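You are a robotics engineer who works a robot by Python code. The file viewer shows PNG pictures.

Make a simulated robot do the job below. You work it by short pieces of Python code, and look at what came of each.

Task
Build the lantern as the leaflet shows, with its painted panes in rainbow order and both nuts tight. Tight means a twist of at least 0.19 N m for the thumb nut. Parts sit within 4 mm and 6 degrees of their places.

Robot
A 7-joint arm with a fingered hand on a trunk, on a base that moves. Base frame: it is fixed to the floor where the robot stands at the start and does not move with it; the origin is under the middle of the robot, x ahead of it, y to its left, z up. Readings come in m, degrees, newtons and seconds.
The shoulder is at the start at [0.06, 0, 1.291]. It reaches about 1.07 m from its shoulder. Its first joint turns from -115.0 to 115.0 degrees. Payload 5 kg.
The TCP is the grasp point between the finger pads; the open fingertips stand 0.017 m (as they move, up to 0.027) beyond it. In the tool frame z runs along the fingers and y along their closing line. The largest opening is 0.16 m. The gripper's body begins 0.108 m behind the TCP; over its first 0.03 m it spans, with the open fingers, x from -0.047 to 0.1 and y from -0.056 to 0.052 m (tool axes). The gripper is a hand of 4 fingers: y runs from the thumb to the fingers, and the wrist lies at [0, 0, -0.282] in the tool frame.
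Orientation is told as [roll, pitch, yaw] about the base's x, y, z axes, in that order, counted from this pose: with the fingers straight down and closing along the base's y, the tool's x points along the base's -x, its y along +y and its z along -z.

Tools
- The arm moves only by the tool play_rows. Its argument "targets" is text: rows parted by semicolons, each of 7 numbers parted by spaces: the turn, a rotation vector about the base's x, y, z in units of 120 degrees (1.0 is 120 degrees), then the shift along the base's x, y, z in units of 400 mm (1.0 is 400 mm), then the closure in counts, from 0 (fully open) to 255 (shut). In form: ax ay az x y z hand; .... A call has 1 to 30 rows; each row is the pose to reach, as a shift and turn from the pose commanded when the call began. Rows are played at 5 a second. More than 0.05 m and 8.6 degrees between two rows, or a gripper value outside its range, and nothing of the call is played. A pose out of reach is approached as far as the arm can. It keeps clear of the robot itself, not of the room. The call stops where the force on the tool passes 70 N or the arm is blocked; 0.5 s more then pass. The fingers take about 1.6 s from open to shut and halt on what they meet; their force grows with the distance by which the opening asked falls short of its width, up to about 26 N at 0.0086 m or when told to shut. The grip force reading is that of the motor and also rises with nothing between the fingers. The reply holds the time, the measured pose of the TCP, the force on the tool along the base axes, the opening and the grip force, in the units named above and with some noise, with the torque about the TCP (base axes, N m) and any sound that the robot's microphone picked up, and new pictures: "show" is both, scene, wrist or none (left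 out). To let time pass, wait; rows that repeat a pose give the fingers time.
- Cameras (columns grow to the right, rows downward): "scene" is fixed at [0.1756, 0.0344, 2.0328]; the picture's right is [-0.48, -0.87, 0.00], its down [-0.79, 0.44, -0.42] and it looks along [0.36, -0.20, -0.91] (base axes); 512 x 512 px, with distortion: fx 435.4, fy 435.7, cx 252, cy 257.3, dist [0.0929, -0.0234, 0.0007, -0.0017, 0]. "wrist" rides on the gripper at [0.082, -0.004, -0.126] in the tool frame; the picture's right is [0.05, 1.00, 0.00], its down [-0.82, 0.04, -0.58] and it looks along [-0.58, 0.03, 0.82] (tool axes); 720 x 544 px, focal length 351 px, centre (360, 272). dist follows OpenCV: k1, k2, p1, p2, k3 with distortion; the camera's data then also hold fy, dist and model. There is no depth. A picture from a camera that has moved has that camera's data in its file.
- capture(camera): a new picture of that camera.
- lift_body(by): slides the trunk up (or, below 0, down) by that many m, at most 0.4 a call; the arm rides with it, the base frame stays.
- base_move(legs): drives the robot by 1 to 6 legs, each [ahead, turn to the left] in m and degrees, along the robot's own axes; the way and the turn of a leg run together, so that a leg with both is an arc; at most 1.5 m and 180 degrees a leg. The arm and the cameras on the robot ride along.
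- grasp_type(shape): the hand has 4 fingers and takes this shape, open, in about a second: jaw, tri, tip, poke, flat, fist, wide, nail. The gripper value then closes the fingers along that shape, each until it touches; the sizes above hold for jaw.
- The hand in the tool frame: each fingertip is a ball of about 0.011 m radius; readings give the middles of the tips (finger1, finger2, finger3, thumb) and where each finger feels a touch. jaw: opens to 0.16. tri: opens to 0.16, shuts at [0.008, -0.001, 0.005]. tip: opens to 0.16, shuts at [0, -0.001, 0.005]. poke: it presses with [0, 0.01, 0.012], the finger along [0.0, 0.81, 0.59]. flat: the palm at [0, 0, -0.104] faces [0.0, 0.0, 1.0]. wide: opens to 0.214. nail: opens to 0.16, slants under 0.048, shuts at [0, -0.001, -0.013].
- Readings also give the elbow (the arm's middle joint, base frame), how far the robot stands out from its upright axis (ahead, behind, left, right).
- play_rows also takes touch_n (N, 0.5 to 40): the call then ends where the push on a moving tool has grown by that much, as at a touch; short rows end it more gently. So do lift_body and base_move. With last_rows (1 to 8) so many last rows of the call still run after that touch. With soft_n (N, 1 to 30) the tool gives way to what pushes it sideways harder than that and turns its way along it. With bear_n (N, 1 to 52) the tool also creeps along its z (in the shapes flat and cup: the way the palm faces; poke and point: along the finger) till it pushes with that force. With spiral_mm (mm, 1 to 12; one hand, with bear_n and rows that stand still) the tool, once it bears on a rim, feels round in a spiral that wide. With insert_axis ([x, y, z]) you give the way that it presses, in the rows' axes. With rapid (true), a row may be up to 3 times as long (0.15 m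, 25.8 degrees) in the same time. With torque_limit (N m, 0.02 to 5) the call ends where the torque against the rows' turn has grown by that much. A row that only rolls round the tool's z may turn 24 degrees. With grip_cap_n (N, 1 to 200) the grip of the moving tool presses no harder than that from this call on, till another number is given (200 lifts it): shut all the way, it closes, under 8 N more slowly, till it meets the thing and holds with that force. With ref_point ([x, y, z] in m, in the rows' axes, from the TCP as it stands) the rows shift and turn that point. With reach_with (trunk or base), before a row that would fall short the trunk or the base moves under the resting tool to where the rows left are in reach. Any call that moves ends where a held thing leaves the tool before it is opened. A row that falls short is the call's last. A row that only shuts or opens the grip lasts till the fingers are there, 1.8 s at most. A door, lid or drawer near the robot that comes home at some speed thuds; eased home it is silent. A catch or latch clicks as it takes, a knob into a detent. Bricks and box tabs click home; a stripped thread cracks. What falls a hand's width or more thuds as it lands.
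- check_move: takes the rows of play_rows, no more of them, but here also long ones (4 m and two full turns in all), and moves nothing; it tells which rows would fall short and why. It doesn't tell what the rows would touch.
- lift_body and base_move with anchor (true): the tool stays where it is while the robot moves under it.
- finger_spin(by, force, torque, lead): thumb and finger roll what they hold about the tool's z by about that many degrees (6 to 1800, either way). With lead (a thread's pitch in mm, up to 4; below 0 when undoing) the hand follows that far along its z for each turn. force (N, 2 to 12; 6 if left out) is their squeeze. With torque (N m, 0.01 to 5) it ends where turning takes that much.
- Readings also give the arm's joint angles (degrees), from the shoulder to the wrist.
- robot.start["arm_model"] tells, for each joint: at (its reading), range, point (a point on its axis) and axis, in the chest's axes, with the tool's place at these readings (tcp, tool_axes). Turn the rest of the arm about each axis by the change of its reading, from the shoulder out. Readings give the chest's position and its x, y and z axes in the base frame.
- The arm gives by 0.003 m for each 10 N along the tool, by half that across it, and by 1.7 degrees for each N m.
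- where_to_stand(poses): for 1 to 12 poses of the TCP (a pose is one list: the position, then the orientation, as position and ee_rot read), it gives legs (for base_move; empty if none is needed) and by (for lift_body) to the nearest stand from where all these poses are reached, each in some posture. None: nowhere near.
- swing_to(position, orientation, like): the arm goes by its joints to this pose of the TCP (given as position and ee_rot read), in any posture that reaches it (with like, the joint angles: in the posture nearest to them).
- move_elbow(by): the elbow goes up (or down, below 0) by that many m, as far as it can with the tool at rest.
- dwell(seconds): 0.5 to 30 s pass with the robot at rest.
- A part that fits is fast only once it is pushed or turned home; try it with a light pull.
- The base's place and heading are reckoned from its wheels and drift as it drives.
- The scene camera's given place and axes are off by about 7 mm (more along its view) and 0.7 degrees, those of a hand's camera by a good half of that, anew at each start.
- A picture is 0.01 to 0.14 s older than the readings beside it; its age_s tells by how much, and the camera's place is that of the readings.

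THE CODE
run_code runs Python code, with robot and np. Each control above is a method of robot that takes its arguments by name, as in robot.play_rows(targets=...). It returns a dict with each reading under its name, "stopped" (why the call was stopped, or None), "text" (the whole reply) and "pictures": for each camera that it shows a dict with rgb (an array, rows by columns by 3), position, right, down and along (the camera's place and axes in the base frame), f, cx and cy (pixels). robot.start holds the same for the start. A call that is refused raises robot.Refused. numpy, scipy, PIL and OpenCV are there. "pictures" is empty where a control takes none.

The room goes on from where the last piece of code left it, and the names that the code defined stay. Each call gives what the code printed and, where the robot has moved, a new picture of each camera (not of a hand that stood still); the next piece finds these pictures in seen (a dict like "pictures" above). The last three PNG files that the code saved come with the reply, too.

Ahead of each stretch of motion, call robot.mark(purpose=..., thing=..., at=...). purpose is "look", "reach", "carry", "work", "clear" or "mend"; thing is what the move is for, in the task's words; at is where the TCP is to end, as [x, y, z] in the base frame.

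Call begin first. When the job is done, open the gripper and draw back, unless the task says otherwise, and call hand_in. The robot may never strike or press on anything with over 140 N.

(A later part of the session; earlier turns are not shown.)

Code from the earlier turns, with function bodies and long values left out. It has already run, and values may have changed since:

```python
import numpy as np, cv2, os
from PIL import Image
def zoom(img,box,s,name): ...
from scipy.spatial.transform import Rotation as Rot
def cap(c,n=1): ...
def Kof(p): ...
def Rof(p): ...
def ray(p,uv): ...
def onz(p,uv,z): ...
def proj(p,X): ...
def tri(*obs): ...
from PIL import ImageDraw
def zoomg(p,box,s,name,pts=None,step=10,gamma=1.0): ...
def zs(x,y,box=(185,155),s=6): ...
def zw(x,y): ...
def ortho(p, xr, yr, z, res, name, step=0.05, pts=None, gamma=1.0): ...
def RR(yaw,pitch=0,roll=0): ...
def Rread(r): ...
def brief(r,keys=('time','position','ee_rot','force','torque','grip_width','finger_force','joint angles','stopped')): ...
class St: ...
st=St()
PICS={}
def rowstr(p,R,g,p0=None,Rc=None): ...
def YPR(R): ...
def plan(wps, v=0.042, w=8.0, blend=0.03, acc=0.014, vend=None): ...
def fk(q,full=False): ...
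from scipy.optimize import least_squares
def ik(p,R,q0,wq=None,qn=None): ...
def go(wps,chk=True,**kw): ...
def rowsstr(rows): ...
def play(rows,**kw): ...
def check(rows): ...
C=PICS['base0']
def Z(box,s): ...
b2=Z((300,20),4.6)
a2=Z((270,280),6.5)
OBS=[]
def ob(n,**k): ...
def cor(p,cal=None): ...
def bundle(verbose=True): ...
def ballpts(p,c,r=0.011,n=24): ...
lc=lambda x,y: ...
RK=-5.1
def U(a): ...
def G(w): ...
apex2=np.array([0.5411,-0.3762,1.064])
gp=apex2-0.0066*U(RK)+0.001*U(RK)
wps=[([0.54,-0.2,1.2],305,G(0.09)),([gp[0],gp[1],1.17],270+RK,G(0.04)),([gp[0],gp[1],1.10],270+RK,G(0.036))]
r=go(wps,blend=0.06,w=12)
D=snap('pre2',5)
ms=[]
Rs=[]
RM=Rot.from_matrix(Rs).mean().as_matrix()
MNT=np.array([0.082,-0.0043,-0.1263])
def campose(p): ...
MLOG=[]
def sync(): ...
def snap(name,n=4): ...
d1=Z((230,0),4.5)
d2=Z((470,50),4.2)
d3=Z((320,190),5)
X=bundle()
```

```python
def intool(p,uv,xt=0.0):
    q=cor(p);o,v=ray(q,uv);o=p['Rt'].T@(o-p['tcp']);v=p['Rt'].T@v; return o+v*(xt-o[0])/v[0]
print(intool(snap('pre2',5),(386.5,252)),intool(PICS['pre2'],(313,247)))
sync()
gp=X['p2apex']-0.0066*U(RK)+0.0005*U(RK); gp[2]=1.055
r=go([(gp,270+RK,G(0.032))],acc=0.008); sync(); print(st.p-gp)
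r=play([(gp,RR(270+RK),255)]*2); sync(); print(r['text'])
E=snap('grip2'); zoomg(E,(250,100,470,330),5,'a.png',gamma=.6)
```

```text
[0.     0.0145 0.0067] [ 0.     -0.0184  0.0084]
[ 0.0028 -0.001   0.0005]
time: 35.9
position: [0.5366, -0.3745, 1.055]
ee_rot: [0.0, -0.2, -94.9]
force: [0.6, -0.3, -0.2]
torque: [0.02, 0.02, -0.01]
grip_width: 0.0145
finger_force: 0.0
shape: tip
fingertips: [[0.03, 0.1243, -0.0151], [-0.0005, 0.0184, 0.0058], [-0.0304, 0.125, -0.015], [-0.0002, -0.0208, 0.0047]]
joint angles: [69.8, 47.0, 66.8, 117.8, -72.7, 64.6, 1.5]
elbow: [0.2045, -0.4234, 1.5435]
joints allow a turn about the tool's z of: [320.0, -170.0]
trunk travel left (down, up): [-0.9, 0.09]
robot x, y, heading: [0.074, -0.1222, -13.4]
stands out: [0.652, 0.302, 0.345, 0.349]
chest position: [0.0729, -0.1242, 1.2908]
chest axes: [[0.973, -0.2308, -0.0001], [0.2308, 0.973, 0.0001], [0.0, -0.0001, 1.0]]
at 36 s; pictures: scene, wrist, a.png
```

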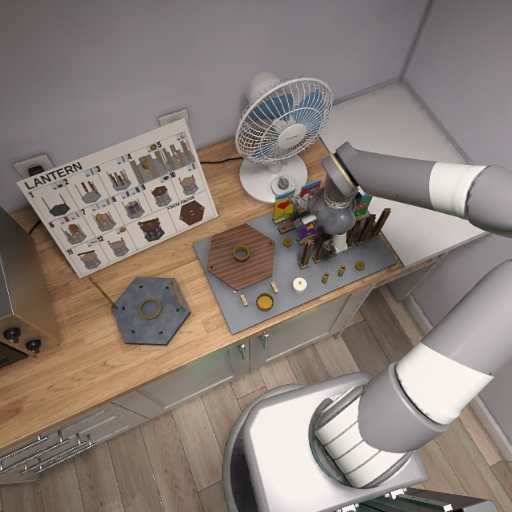

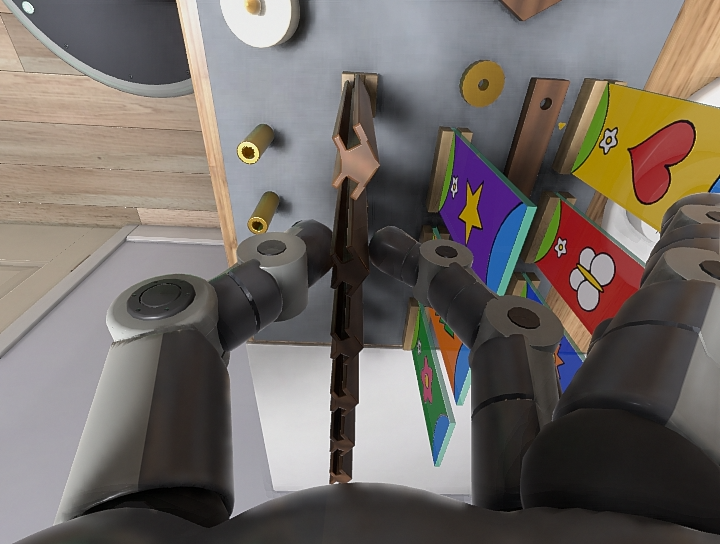

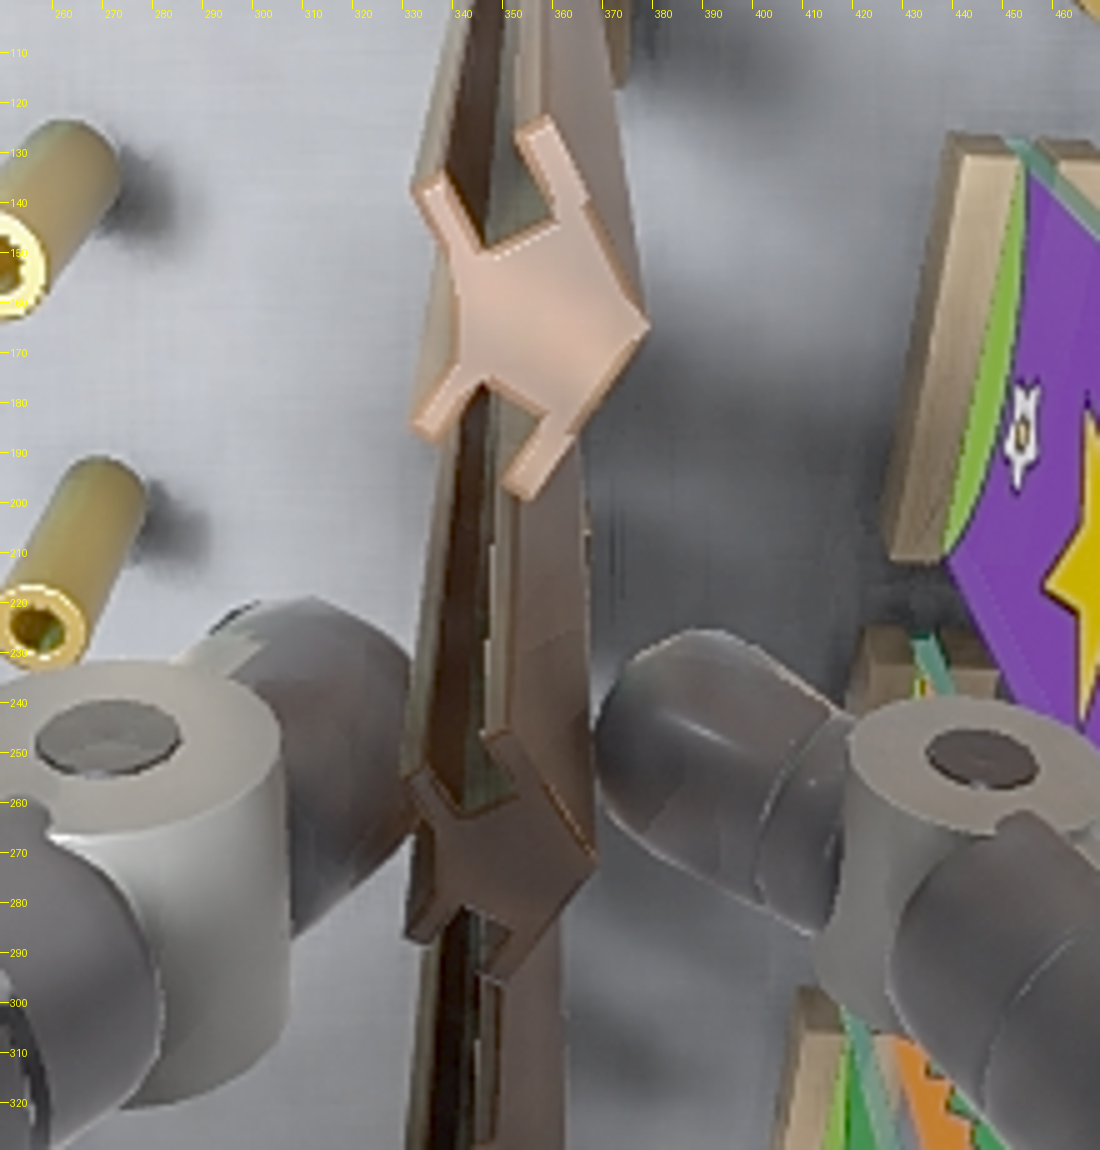

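```python
print(st.p-gp)
r=robot.dwell(seconds=0.5); st.last=r; sync(); print(r['text']); print(st.p-gp)
E=snap('grip2'); zoomg(E,(250,100,470,330),5,'a.png',gamma=.6)
```

```text
[ 0.0007  0.0001 -0.0003]
time: 36.5
position: [0.5368, -0.3747, 1.0549]
ee_rot: [0.0, -0.2, -94.9]
force: [0.4, 0.1, -0.3]
mean force: [-0.24, 0.21, 0.02]
torque: [-0.01, -0.02, 0.0]
grip_width: 0.0106
finger_force: 25.7
shape: tip
fingertips: [[0.0303, 0.1183, -0.0095], [-0.0012, 0.0139, 0.0049], [-0.0298, 0.1188, -0.0102], [0.0002, -0.0156, 0.0021]]
touch: [-, [0.0006, 0.007, 0.006], -, [-0.0003, -0.0073, 0.003]]
joint angles: [69.8, 47.0, 66.8, 117.7, -72.7, 64.6, 1.6]
elbow: [0.2045, -0.4234, 1.5435]
trunk travel left (down, up): [-0.9, 0.09]
robot x, y, heading: [0.074, -0.1222, -13.4]
stands out: [0.646, 0.302, 0.345, 0.349]
chest position: [0.0729, -0.1243, 1.2907]
chest axes: [[0.973, -0.2308, -0.0001], [0.2308, 0.973, 0.0001], [0.0001, -0.0001, 1.0]]
[ 0.0009 -0.0001 -0.0004]
at 36 s; pictures: scene, wrist, a.png
```

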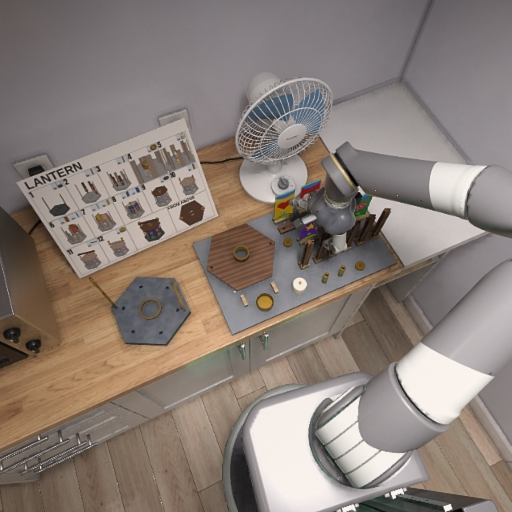

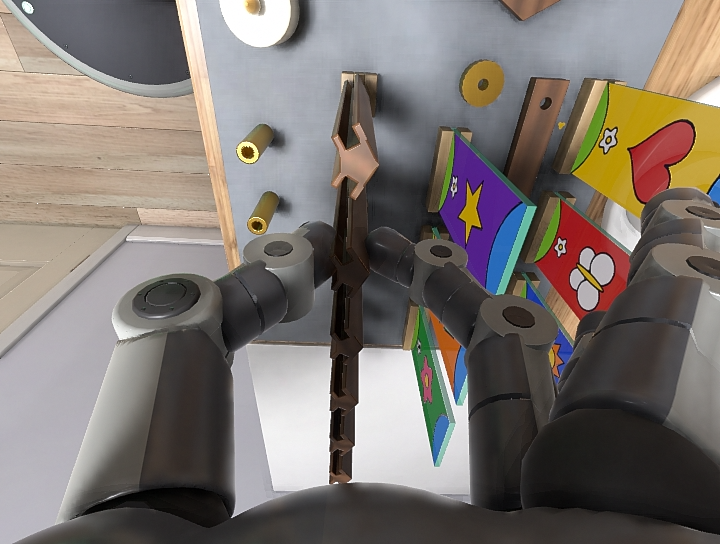

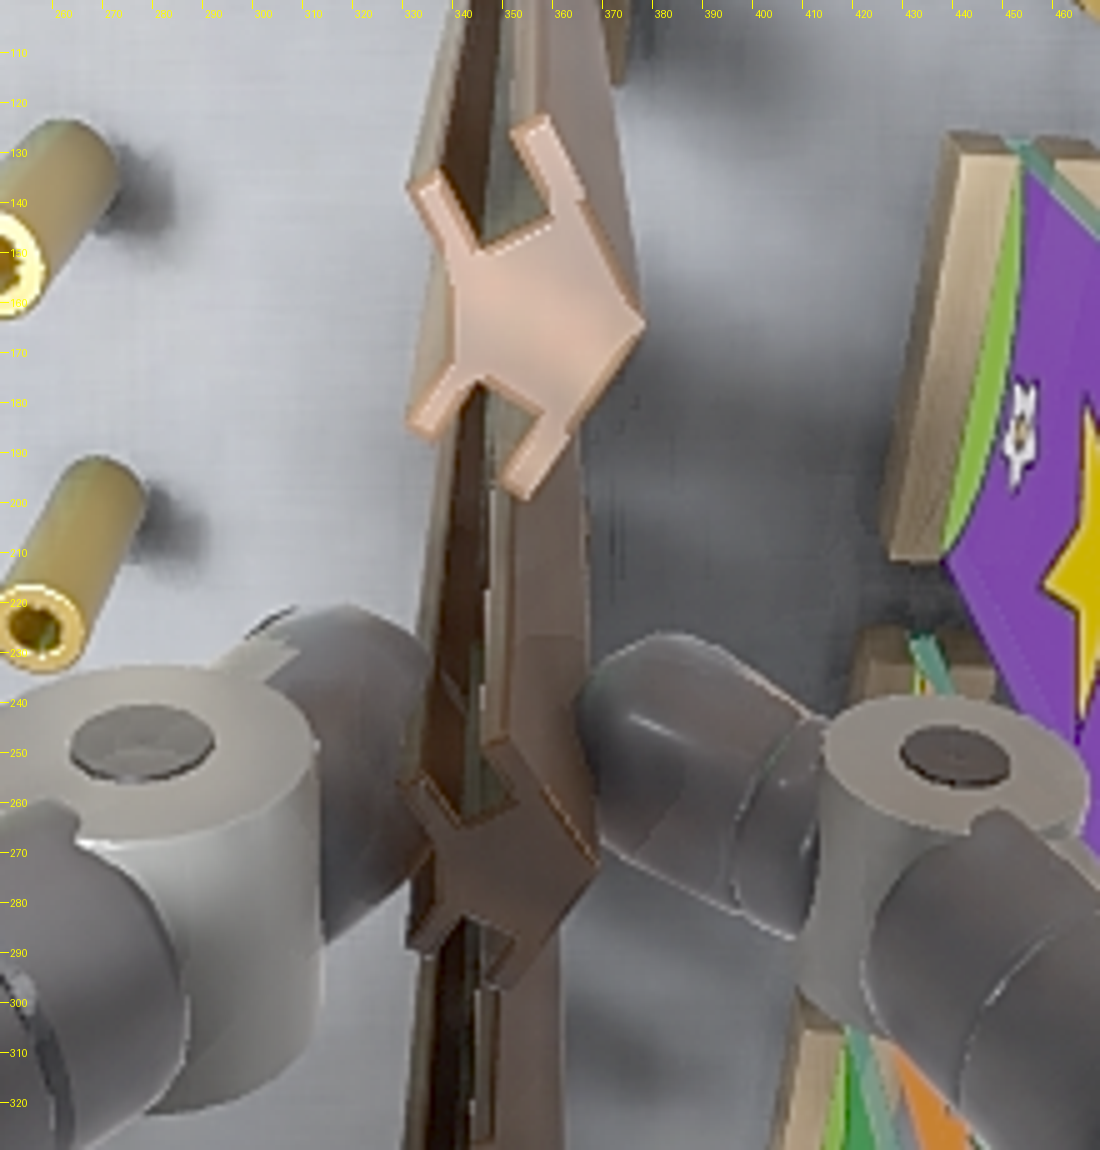

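```python
robot.mark(purpose='carry',thing='post into the back hole',at=[0.693,0.086,1.05])
p=st.p.copy()
r=go([(p+[0,0,0.025],None,255),(p+[0.0,0.0,0.165],None,255)],acc=0.007,blend=0.005); sync(); brief(r); print(r.get('touch'))
E=snap('lift2'); zoomg(E,(280,130,420,310),6.5,'a.png',gamma=.6)
```

```text
{'time': 38.8, 'position': [0.5328, -0.3731, 1.2221], 'ee_rot': [0.1, -0.1, -94.9], 'force': [-0.2, 0.8, -0.5], 'torque': [-0.02, -0.02, 0.01], 'grip_width': 0.0107, 'finger_force': 26.7, 'joint angles': [81.4, 34.4, 83.6, 110.2, -60.5, 82.7, -16.9], 'stopped': None}
[None, [0.0009, 0.0067, 0.0051], None, [0.001, -0.0069, 0.0035]]
at 39 s; pictures: scene, wrist, a.png
```

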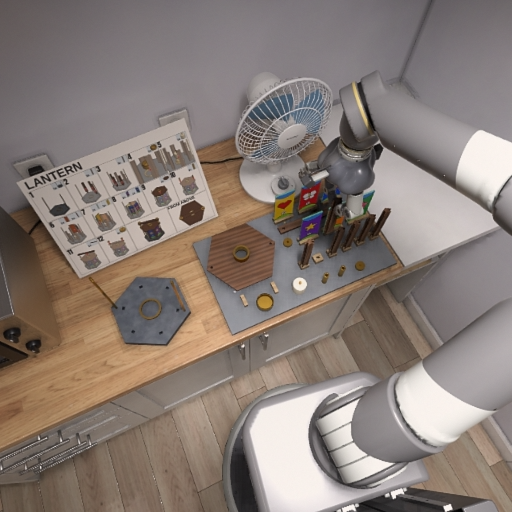

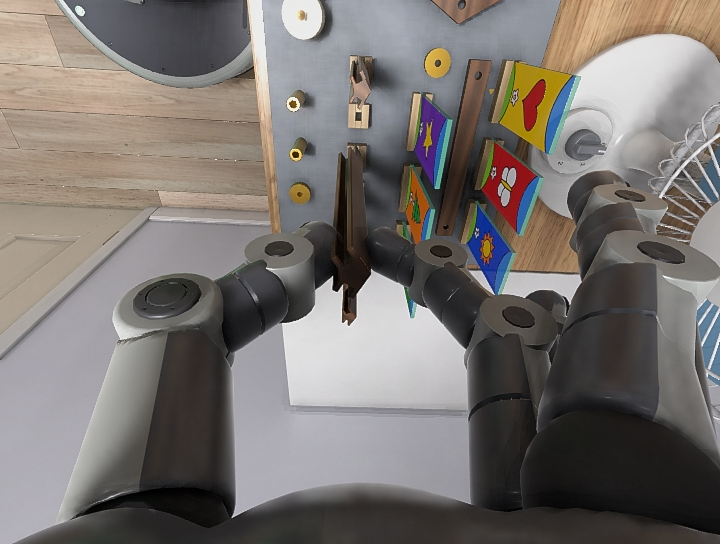

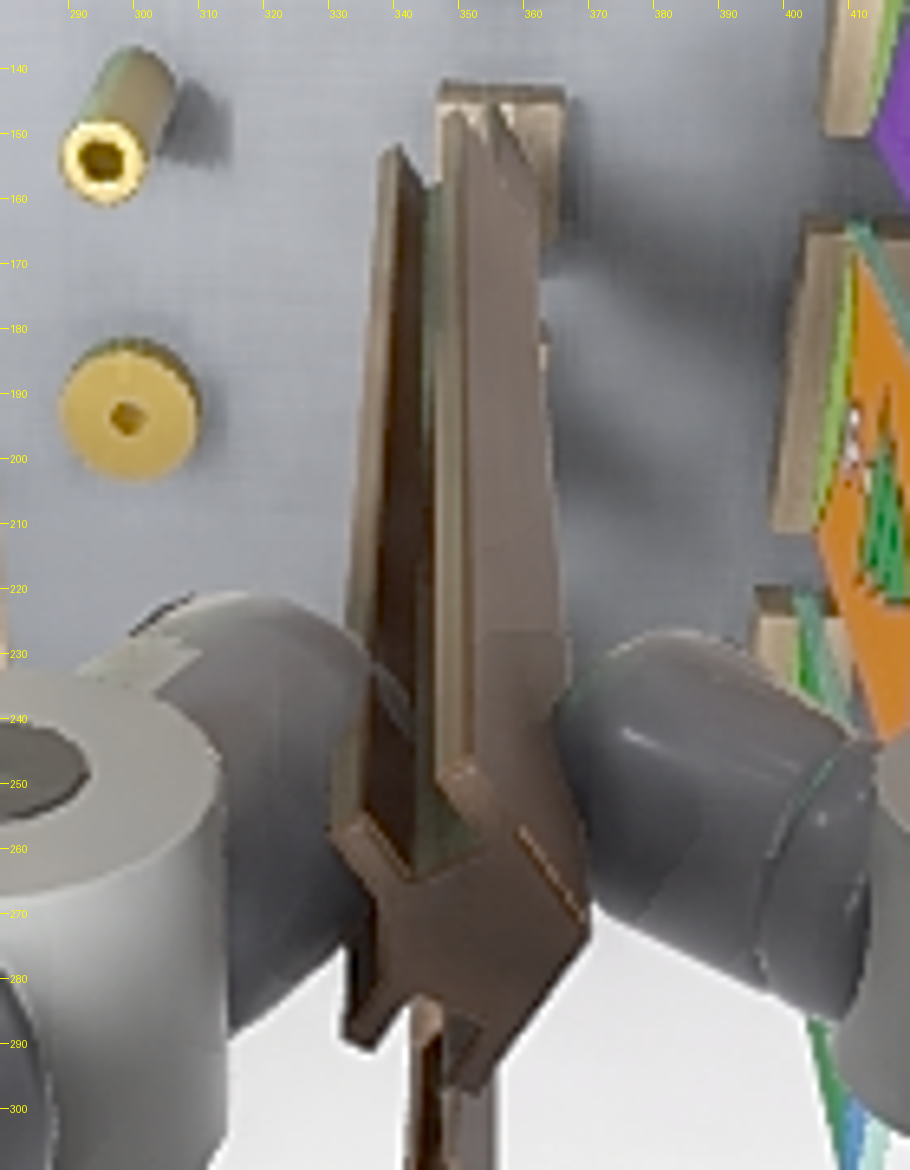

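```python
E=PICS['grip2'];F=PICS['lift2']
ortho(cor(E),(0.525,0.55),(-0.35,-0.315),1.065,0.00003,'a.png',step=0.002,gamma=.8);
zoomg(F,(335,45,385,135),12,'b.png',gamma=.8)
zoomg(E,(325,60,395,130),14,'c.png',gamma=.7)
```

```text
at 39 s; pictures: a.png, b.png, c.png
```

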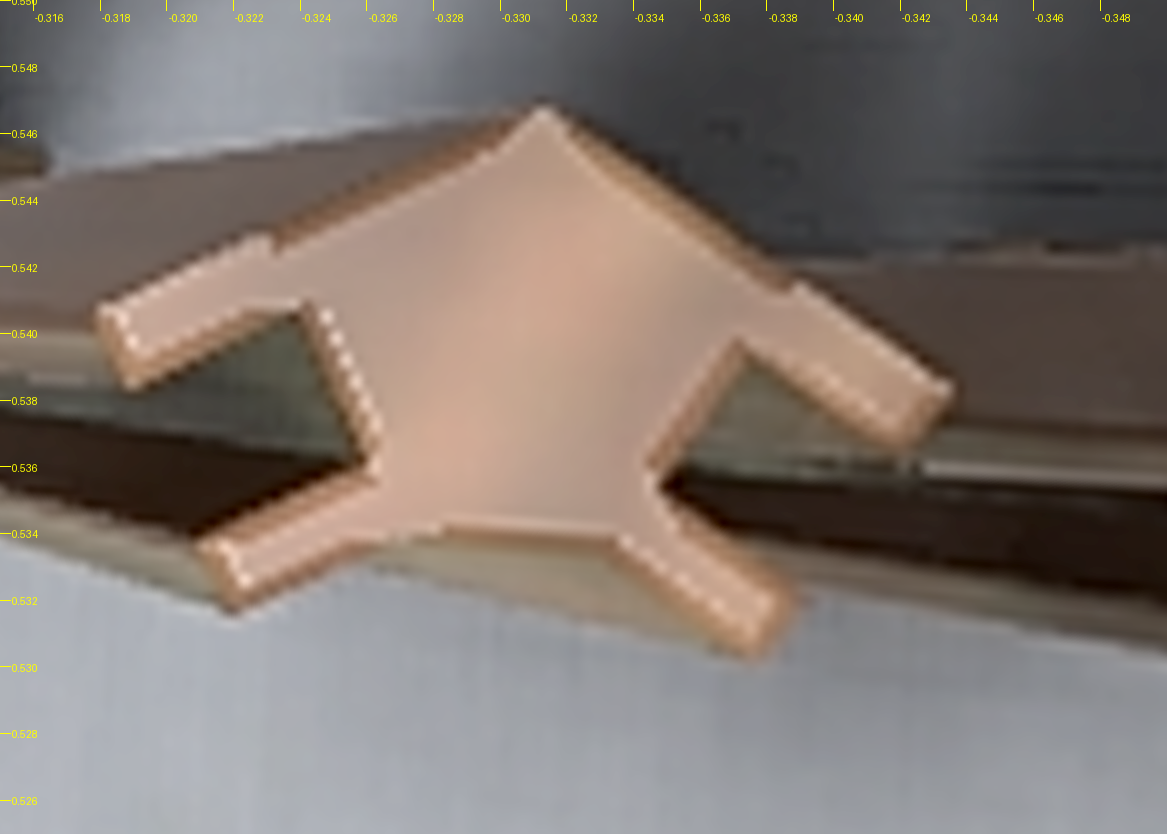

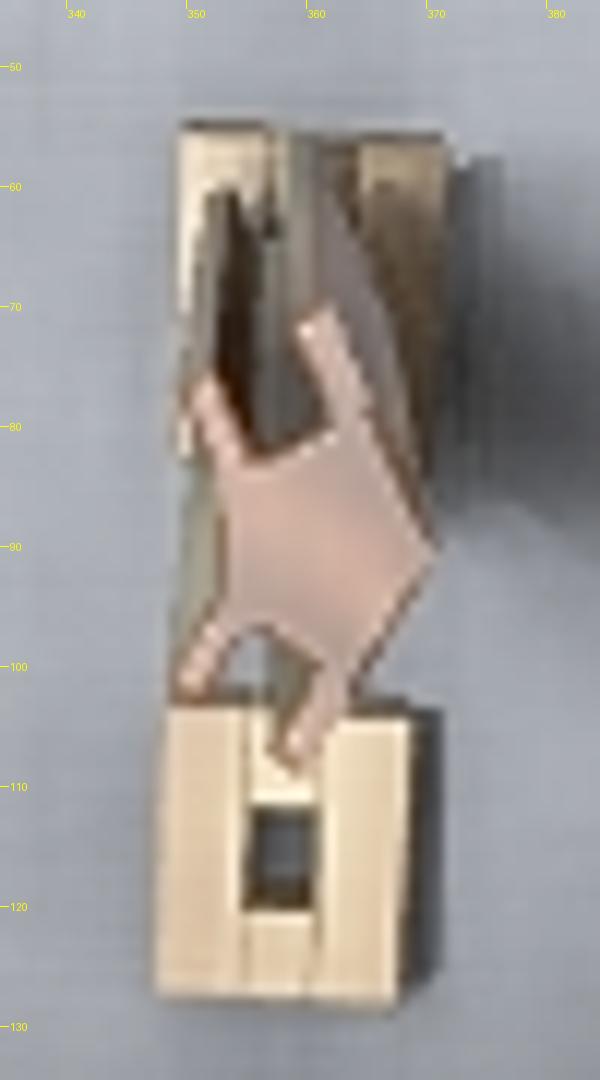

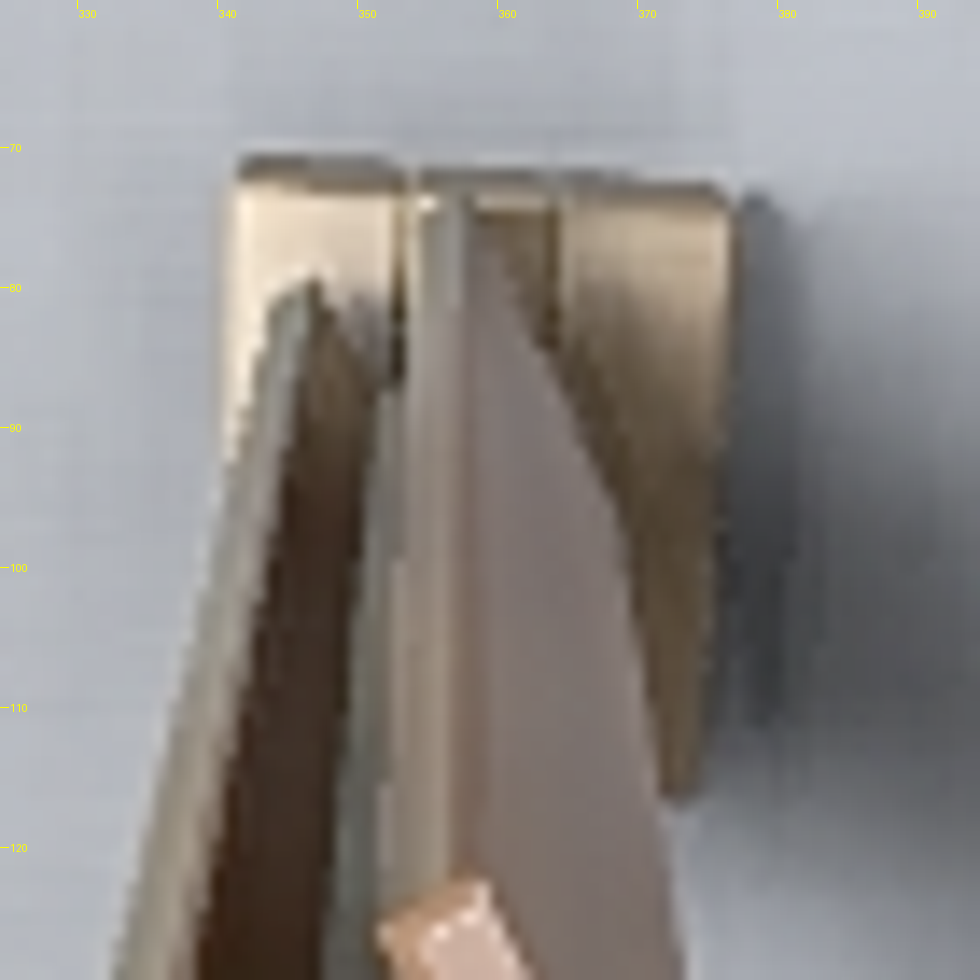

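```python
raw=np.array([(543,100),(92,308),(132,393),(298,316),(368,470),(195,545),(232,615),(400,537),(610,548),(757,662),(803,592),(662,485),(745,350),(903,460),(958,388)],float)
xy=np.c_[0.55-raw[:,1]*3e-5,-0.315-raw[:,0]*3e-5]; xy-=xy[0]
d=(xy[1]+xy[2]+xy[5]+xy[6])-(xy[14]+xy[13]+xy[10]+xy[9]); a=np.arctan2(-d[0],d[1]); print('yaw',np.degrees(a))
Rz=np.array([[np.cos(a),np.sin(a)],[-np.sin(a),np.cos(a)]]); loc=xy@Rz.T*1e3; print(loc.round(1))
f1=Z((335,45),12)
for z in (0.929,0.931):
    cs=np.array([onz(cor(F),f1(*q),z) for q in [(247,803),(318,806),(314,912),(242,910)]]); print(cs.mean(0),np.linalg.norm(np.diff(cs,axis=0),axis=1), (cs.mean(0)-X['p2apex'])@U(RK),(cs.mean(0)-X['p2apex'])@U(RK+90))
    cs=np.array([onz(cor(F),f1(*q),z) for q in [(168,708),(413,717),(399,1003),(155,993)]]); print(cs.mean(0),np.linalg.norm(np.diff(cs,axis=0),axis=1), (cs.mean(0)-X['p2apex'])@U(RK))
print('p1 apex in F',onz(cor(F),f1(439,548),1.065), 'in E',0.55-100*3e-5,-0.315-543*3e-5)
```

```text
yaw -4.972418434653445
[[  0.    0. ]
 [ -7.4  12.9]
 [ -9.8  11.5]
 [ -7.1   6.8]
 [-11.5   4.3]
 [-14.2   9.2]
 [-16.2   8. ]
 [-13.4   3.1]
 [-13.2  -3.2]
 [-16.2  -7.9]
 [-14.   -9. ]
 [-11.2  -4.6]
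 [ -6.9  -6.7]
 [ -9.8 -11.7]
 [ -7.5 -13.2]]
[ 0.535  -0.3754  0.929 ] [0.0065 0.0092 0.0067] -0.006705269142487873 -0.0002075062221061703
[ 0.5353 -0.3754  0.929 ] [0.0223 0.0247 0.023 ] -0.006384441975100826
[ 0.535 -0.375  0.931] [0.0065 0.0091 0.0067] -0.0067294073946156194 0.00019321791125879835
[ 0.5353 -0.375   0.931 ] [0.0222 0.0246 0.0229] -0.006410113377834695
p1 apex in F [ 0.546  -0.3311  1.065 ] in E 0.547 -0.33129
at 39 s; pictures: none, as the robot has not moved
```

```python
h=[(-7.45,13.05),(-9.8,11.6),(-7.0,6.75),(-11.35,4.3),(-14.1,9.1),(-16.2,7.95),(-13.3,3.15)]
SEC=np.array([(0,0)]+h+[(x,-y) for x,y in h[::-1]])*1e-3+[0.007,0]   # origin at the peg
LP=0.135
def postpt(i,top): return np.r_[SEC[i],0 if top else -LP]   # local origin: top of the axis
def T6(x,R0_,p0): return R0_@Rot.from_rotvec(np.radians(x[3:])).as_matrix(),p0+R0_@x[:3]*1e-3
def fitheld(p,obs,Rn,pn,sig=(2,2,.6,3,3,3)):
    # Rn,pn nominal pose in tool frame ; obs list of (local point, uv)
    q=cor(p);P=np.array([o[0] for o in obs]);uv=np.array([o[1] for o in obs])
    def f(x):
        R,t=T6(x,Rn,pn); W=(P@R.T+t)@p['Rt'].T+p['tcp']
        return np.r_[((proj(q,W)-uv)/.4).ravel(),x/np.array(sig)]
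    s=least_squares(f,np.zeros(6),loss='soft_l1'); print('dev',s.x.round(2),'res',(s.fun[:-6]*.4).round(1))
    return T6(s.x,Rn,pn)
def drawlines(p,box,s,name,segs,gamma=.6,col=(0,255,0)):
    zoomg(p,box,s,name,gamma=gamma); im=Image.open(name);d=ImageDraw.Draw(im);q=cor(p)
    for sg in segs:
        uv=proj(q,sg); d.line([((u-box[0]+.5)*s,(v-box[1]+.5)*s) for u,v in uv],fill=col,width=1)
    im.save(name)
def postsegs(R,t):
    top=np.c_[SEC,np.zeros(len(SEC))];top=np.vstack([top,top[:1]])
    peg=np.array([(.003,.0042),(.003,-.0042),(-.003,-.0042),(-.003,.0042),(.003,.0042)])
    return [a@R.T+t for a in (top,top-[0,0,LP],np.c_[peg,np.full(5,-LP-.011)])]
def toworld(p,Rl,tl): return p['Rt']@Rl,p['Rt']@tl+p['tcp']
z1=Z((280,130),6.5)
Rw=Rot.from_euler('z',RK,degrees=True).as_matrix(); tw=X['p2apex']-0.007*U(RK)
Rn=E['Rt'].T@Rw; pn=E['Rt'].T@(tw-E['tcp']); print(pn)
obs=[(postpt(0,1),z1(592,930)),(postpt(1,1),z1(472,762)),(postpt(2,1),z1(440,782)),(postpt(5,1),z1(362,818)),(postpt(6,1),z1(330,835)),(postpt(9,1),z1(342,1040)),(postpt(10,1),z1(373,1052)),(postpt(14,1),z1(478,1095)),
     (postpt(5,0),z1(400,144)),(postpt(6,0),z1(383,155)),(postpt(1,0),z1(461,108))]
Rh,th=fitheld(F,obs,Rn,pn); print(th,Rh@[0,0,-LP-.011]+th)
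drawlines(F,(300,135,400,305),7,'a.png',postsegs(*toworld(F,Rh,th)))
c2p=lambda n:[o[2] for o in OBS if o[0]==n and o[1]=='base0'][0]
HN=['h0','h60','h120','h180','h240','h300']
H=np.array([onz(cor(C),c2p(n),0.931) for n in HN]); cen=H.mean(0); print(cen,np.linalg.norm(H-cen,axis=1),np.degrees(np.arctan2(*(H-cen)[:,1::-1].T))%360-np.arange(6)*60)
```

```text
[-0.     -0.0018 -0.0101]
dev [ 1.82 -0.96 -0.48  0.23  1.18  3.09] res [ 0.2  0.9  0.  -0.3 -1.  -0.1  0.2 -0.1 -0.1 -0.1 -0.1 -0.1  0.3  0.1 -0.1  0.3  0.1  0.1 -0.2  0.   0.  -0.2]
[-0.001   0.     -0.0097] [-0.0004 -0.003   0.1363]
[0.6255 0.0888 0.931 ] [0.0707 0.0704 0.0703 0.0705 0.0703 0.0704] [357.8855  -2.3017  -1.8796  -2.2391  -2.2733  -2.137 ]
at 39 s; pictures: a.png
```

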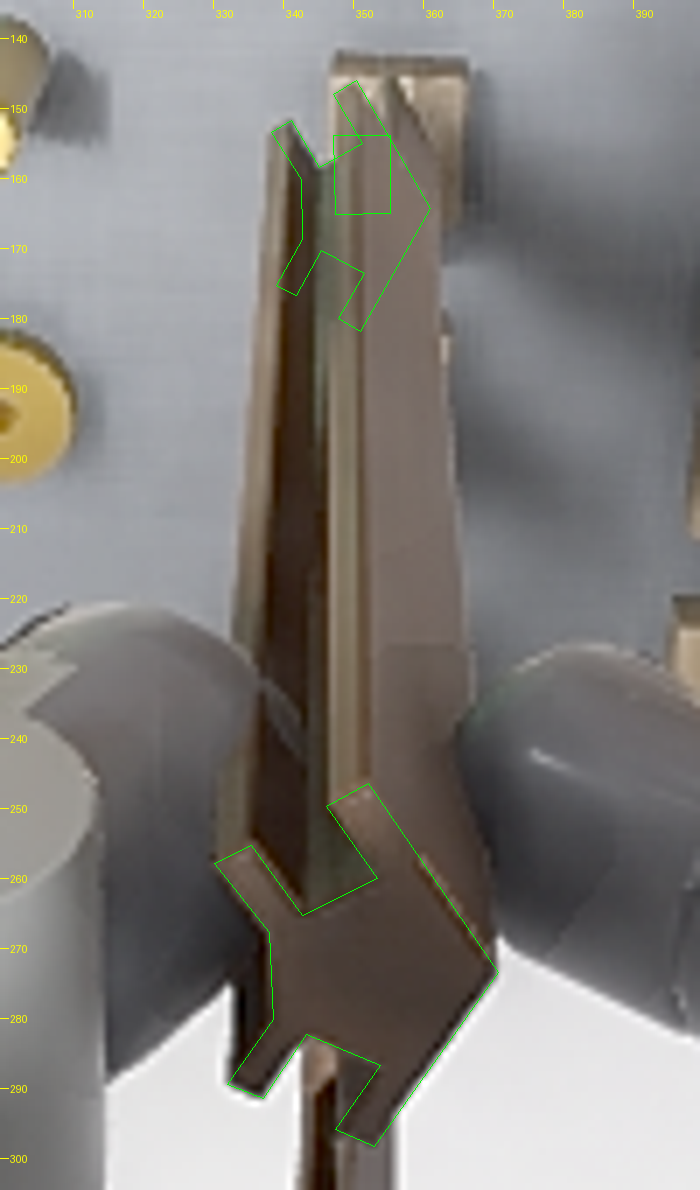

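```python
BA=-2.16; BC=cen.copy(); RH=0.0704
def Rz3(a): return Rot.from_euler('z',a,degrees=True).as_matrix()
def toolfor(Rl,tl,Rw,pw,loc,yawnear):
    Rt=Rw@Rl.T; p=np.array(pw)-Rt@(Rl@np.array(loc)+tl); e=YPR(Rt); e[0]=yawnear+((e[0]-yawnear+180)%360-180); return p,e
def hole(k): return BC+RH*U(BA+60*k)
PEG=np.array([0,0,-LP-.011])
pt,e=toolfor(Rh,th,Rz3(BA),hole(0)+[0,0,0.028],PEG,268); print(pt,e)
sync()
r=go([([0.58,-0.2,1.225],None,255),([pt[0],pt[1]-0.02,1.21],e,255),(pt,e,255)],blend=0.07,acc=0.011); sync(); brief(r); print(st.p-pt)
Gp=snap('over0',5); zoomg(Gp,(150,20,480,320),4,'a.png',gamma=.7)
```

```text
[0.6961 0.0871 1.0953] [264.9073  -0.2221   1.173 ]
{'time': 42.7, 'position': [0.6968, 0.0855, 1.0991], 'ee_rot': [1.1, -0.2, -95.3], 'force': [0.3, -0.1, -0.3], 'torque': [-0.01, 0.0, 0.0], 'grip_width': 0.0095, 'finger_force': 11.8, 'joint angles': [2.8, 52.1, 59.1, 89.3, -70.8, 78.2, 36.7], 'stopped': None}
[ 0.0009 -0.0014  0.0037]
at 43 s; pictures: scene, wrist, a.png
```

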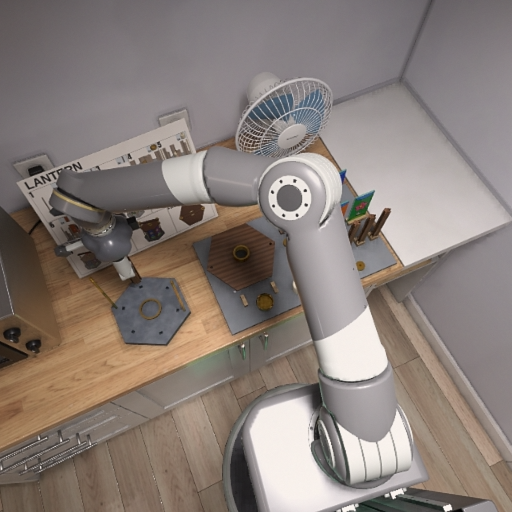

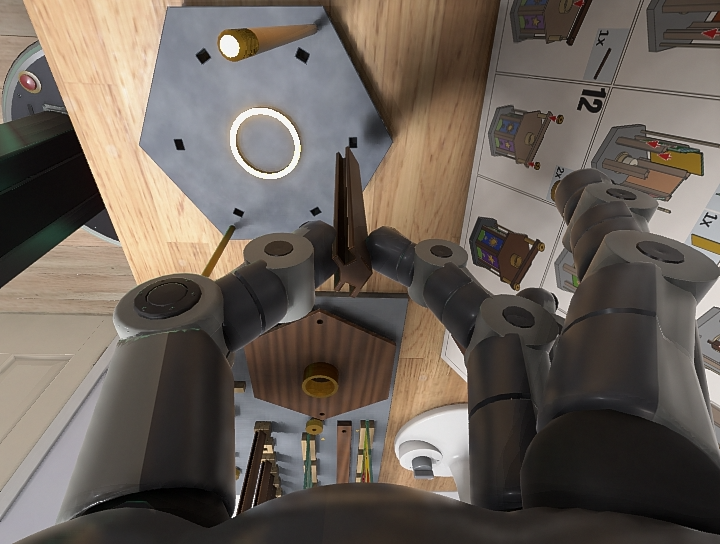

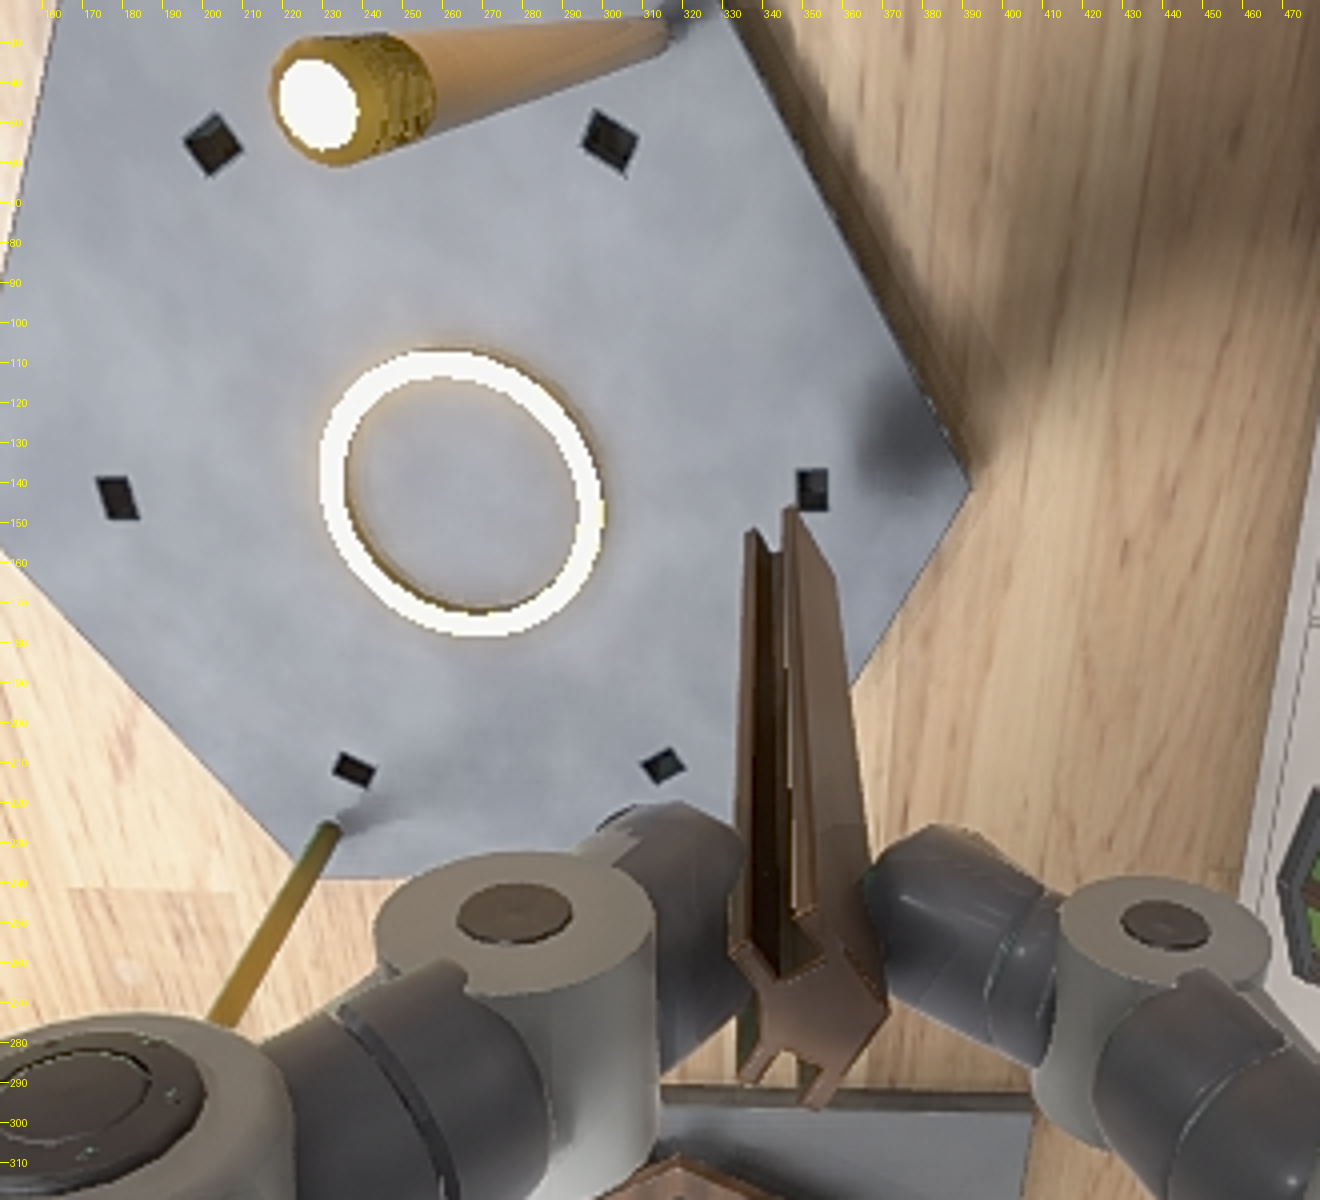

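```python
print(r['text'])
def blob(p,uv,rad=9,dark=True):
    g=p['rgb'].astype(float).mean(2);u0,v0=int(round(uv[0])),int(round(uv[1]));w=g[v0-rad:v0+rad+1,u0-rad:u0+rad+1]
    if not dark: w=255-w
    bg=np.median(np.r_[w[0],w[-1],w[:,0],w[:,-1]]); lo=w[rad-1:rad+2,rad-1:rad+2].mean()
    m=np.clip((bg-w-0.2*(bg-lo))/(0.45*(bg-lo)),0,1)
    n,lab=cv2.connectedComponents((m>0).astype(np.uint8)); m=m*(lab==lab[rad,rad])
    yy,xx=np.mgrid[-rad:rad+1,-rad:rad+1]; return np.array([u0+(m*xx).sum()/m.sum(),v0+(m*yy).sum()/m.sum()])
g1=Z((150,20),4)
for n,q in [('h120',(213,145)),('h60',(610,142)),('h180',(117,498)),('h240',(354,770)),('h300',(662,765))]:
    b=blob(Gp,g1(*q),11); print(n,b,g1(*q)); ob(n,over0=b)
ob('h0',over0=g1(812,490)); ob('rodL',over0=g1(319,105))
ob('lidhL',over0=blob(Gp,(320,322),6)); ob('lidhR',over0=blob(Gp,(322,414),4))
z1e=Z((250,100),5); 
ob('p1apex',grip2=z1e(645,325)); ob('sp1',grip2=z1e(35,628)); ob('nut2',grip2=blob(E,(483,83),8)); ob('barh',grip2=blob(E,(545,103),9))
ob('p1apex',lift2=f1(439,548)); ob('nut1',lift2=z1(127,417)); ob('sp1',lift2=z1(103,160)); ob('nut2',lift2=blob(F,(438,63),6)); ob('barh',lift2=blob(F,(479,76),6))
X=bundle(False)
for n in HN+['rodL','rodR','p1apex','lidhL','lidhR']: print(n,X[n])
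zoomg(Gp,(315,130,385,305),7,'a.png',gamma=.6)
```

```text
time: 42.7
position: [0.6968, 0.0855, 1.0991]
ee_rot: [1.1, -0.2, -95.3]
force: [0.3, -0.1, -0.3]
torque: [-0.01, 0.0, 0.0]
grip_width: 0.0095
finger_force: 11.8
shape: tip
fingertips: [[0.0302, 0.0913, 0.0052], [0.0002, 0.0143, 0.0064], [-0.0298, 0.092, 0.0053], [0.0002, -0.0156, 0.0021]]
touch: [-, [0.0002, 0.0077, 0.0061], -, [0.002, -0.007, 0.0038]]
joint angles: [2.8, 52.1, 59.1, 89.3, -70.8, 78.2, 36.7]
elbow: [0.4453, -0.1944, 1.5123]
joints allow a turn about the tool's z of: [140.0, -210.0]
trunk travel left (down, up): [-0.9, 0.09]
robot x, y, heading: [0.074, -0.1222, -13.4]
stands out: [0.669, 0.302, 0.454, 0.345]
chest position: [0.0729, -0.1241, 1.2902]
chest axes: [[0.973, -0.2307, 0.0], [0.2307, 0.973, -0.0001], [0.0, 0.0001, 1.0]]
h120 [202.7489  55.766 ] (202.75, 55.75)
h60 [301.9246  54.9647] (302.0, 55.0)
h180 [178.8417 144.0169] (178.75, 144.0)
h240 [238.0362 212.2322] (238.0, 212.0)
h300 [315.2462 211.0712] (315.0, 210.75)
w [ 1.9  -0.09 -0.13 -0.02  0.35  0.2 ] +- [0.33 1.69 2.37 0.06 0.05 0.05]
s [-8.25 -4.67  3.01  0.1   0.46  0.25] rms 0.21786681225082433
big [(('p1apex', 'parts0'), array([-1.3,  0.7])), (('matR', 'scene0'), array([-0., -1.]))]
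h0 [0.6981 0.0872 0.9261]
h60 [0.6647 0.15   0.926 ]
h120 [0.5934 0.1525 0.9259]
h180 [0.5558 0.0923 0.9262]
h240 [0.5892 0.0294 0.9264]
h300 [0.6602 0.0268 0.9263]
rodL [0.6738 0.1651 1.1339]
rodR [0.5756 0.0159 1.1414]
p1apex [ 0.546  -0.3315  1.0653]
lidhL [ 0.6508 -0.1029  0.9363]
lidhR [ 0.6352 -0.2802  0.9364]
at 43 s; pictures: a.png
```

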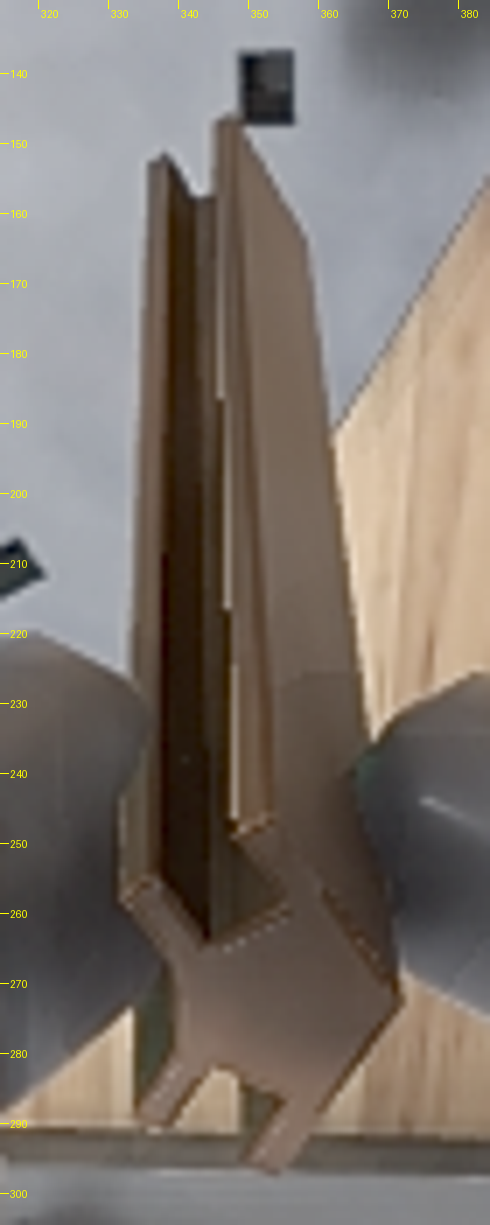

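```python
def fitbase(pts):
    # pts: dict k-> xyz
    ks=list(pts);P=np.array([pts[k][:2] for k in ks])
    s=least_squares(lambda x:(np.array([x[:2]+RH*U(x[2]+60*k)[:2] for k in ks])-P).ravel()*1e3,[BC[0],BC[1],BA]); return np.r_[s.x[:2],BZ],s.x[2],np.abs(s.fun).max()
BZ=0.9262; H=np.array([X[n] for n in HN]); RH=np.linalg.norm((H-H.mean(0))[:,:2],axis=1).mean(); print(RH)
BC,BA,e_=fitbase(dict(enumerate(H))); print(BC,BA,e_)
print('this view',fitbase({k:onz(cor(Gp),[o[2] for o in OBS if o[0]==n and o[1]=='over0'][0],BZ) for k,n in enumerate(HN)}))
z1=Z((315,130),7)
obs=[(postpt(0,1),z1(404,1001)),(postpt(1,1),z1(274,815)),(postpt(2,1),z1(231,829)),(postpt(5,1),z1(153,875)),(postpt(6,1),z1(120,898)),(postpt(9,1),z1(135,1117)),(postpt(10,1),z1(168,1130)),(postpt(14,1),z1(278,1175)),(postpt(13,1),z1(243,1162)),
     (postpt(5,0),z1(166,151)),(postpt(6,0),z1(148,162)),(postpt(1,0),z1(235,113)),(postpt(2,0),z1(214,122)),(postpt(0,0),z1(308,237))]
Rh,th=fitheld(Gp,obs,Rn,pn); print(th,Rh@PEG+th)
Rw_,tw_=toworld(Gp,Rh,th); print('peg world',Rw_@PEG+tw_,'hole',hole(0),Rot.from_matrix(Rw_).as_euler('xyz',degrees=True))
pt,e=toolfor(Rh,th,Rz3(BA),hole(0)+[0,0,0.005],PEG,268); print(pt,e)
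r=go([(pt,e,255)],acc=0.008); sync(); brief(r); print(st.p-pt,YPR(st.R)-e)
Gq=snap('near0',5); drawlines(Gq,(315,130,385,305),7,'a.png',postsegs(*toworld(Gq,Rh,th))); zoomg(Gq,(315,130,385,305),7,'b.png',gamma=.6)
```

```text
0.0711752126538452
[0.6269 0.0897 0.9262] -2.051162820264939 0.09044158651871914
this view (array([0.6267, 0.0899, 0.9262]), np.float64(-2.0531327931964154), np.float64(0.11839210423762042))
dev [ 2.49 -0.42 -0.25  0.24  2.18  3.43] res [ 0.1 -0.  -0.1 -0.4  0.   1.   0.4  0.1 -0.2 -0.5 -0.3 -0.   0.1  0.1  0.3  0.4 -0.3 -0.2  0.4 -0.1  0.   0.1 -0.2 -0.6 -0.5  0.3  0.2  0.1]
[-0.0004  0.0007 -0.0099] [ 0.0001 -0.0048  0.136 ]
peg world [0.6947 0.0855 0.963 ] hole [0.698  0.0872 0.9262] [ 0.0288  1.1039 -2.0283]
[0.6978 0.0876 1.0673] [264.6765  -0.1951   2.1711]
{'time': 43.8, 'position': [0.6968, 0.0883, 1.0653], 'ee_rot': [1.9, -0.4, -95.2], 'force': [0.3, 0.5, 0.4], 'torque': [0.01, 0.01, 0.03], 'grip_width': 0.0094, 'finger_force': 11.3, 'joint angles': [2.1, 54.8, 58.0, 90.8, -73.4, 74.4, 40.8], 'stopped': None}
[-0.0007 -0.0009 -0.002 ] [-359.9277   -0.2178   -0.1727]
at 44 s; pictures: scene, wrist, a.png, b.png
```

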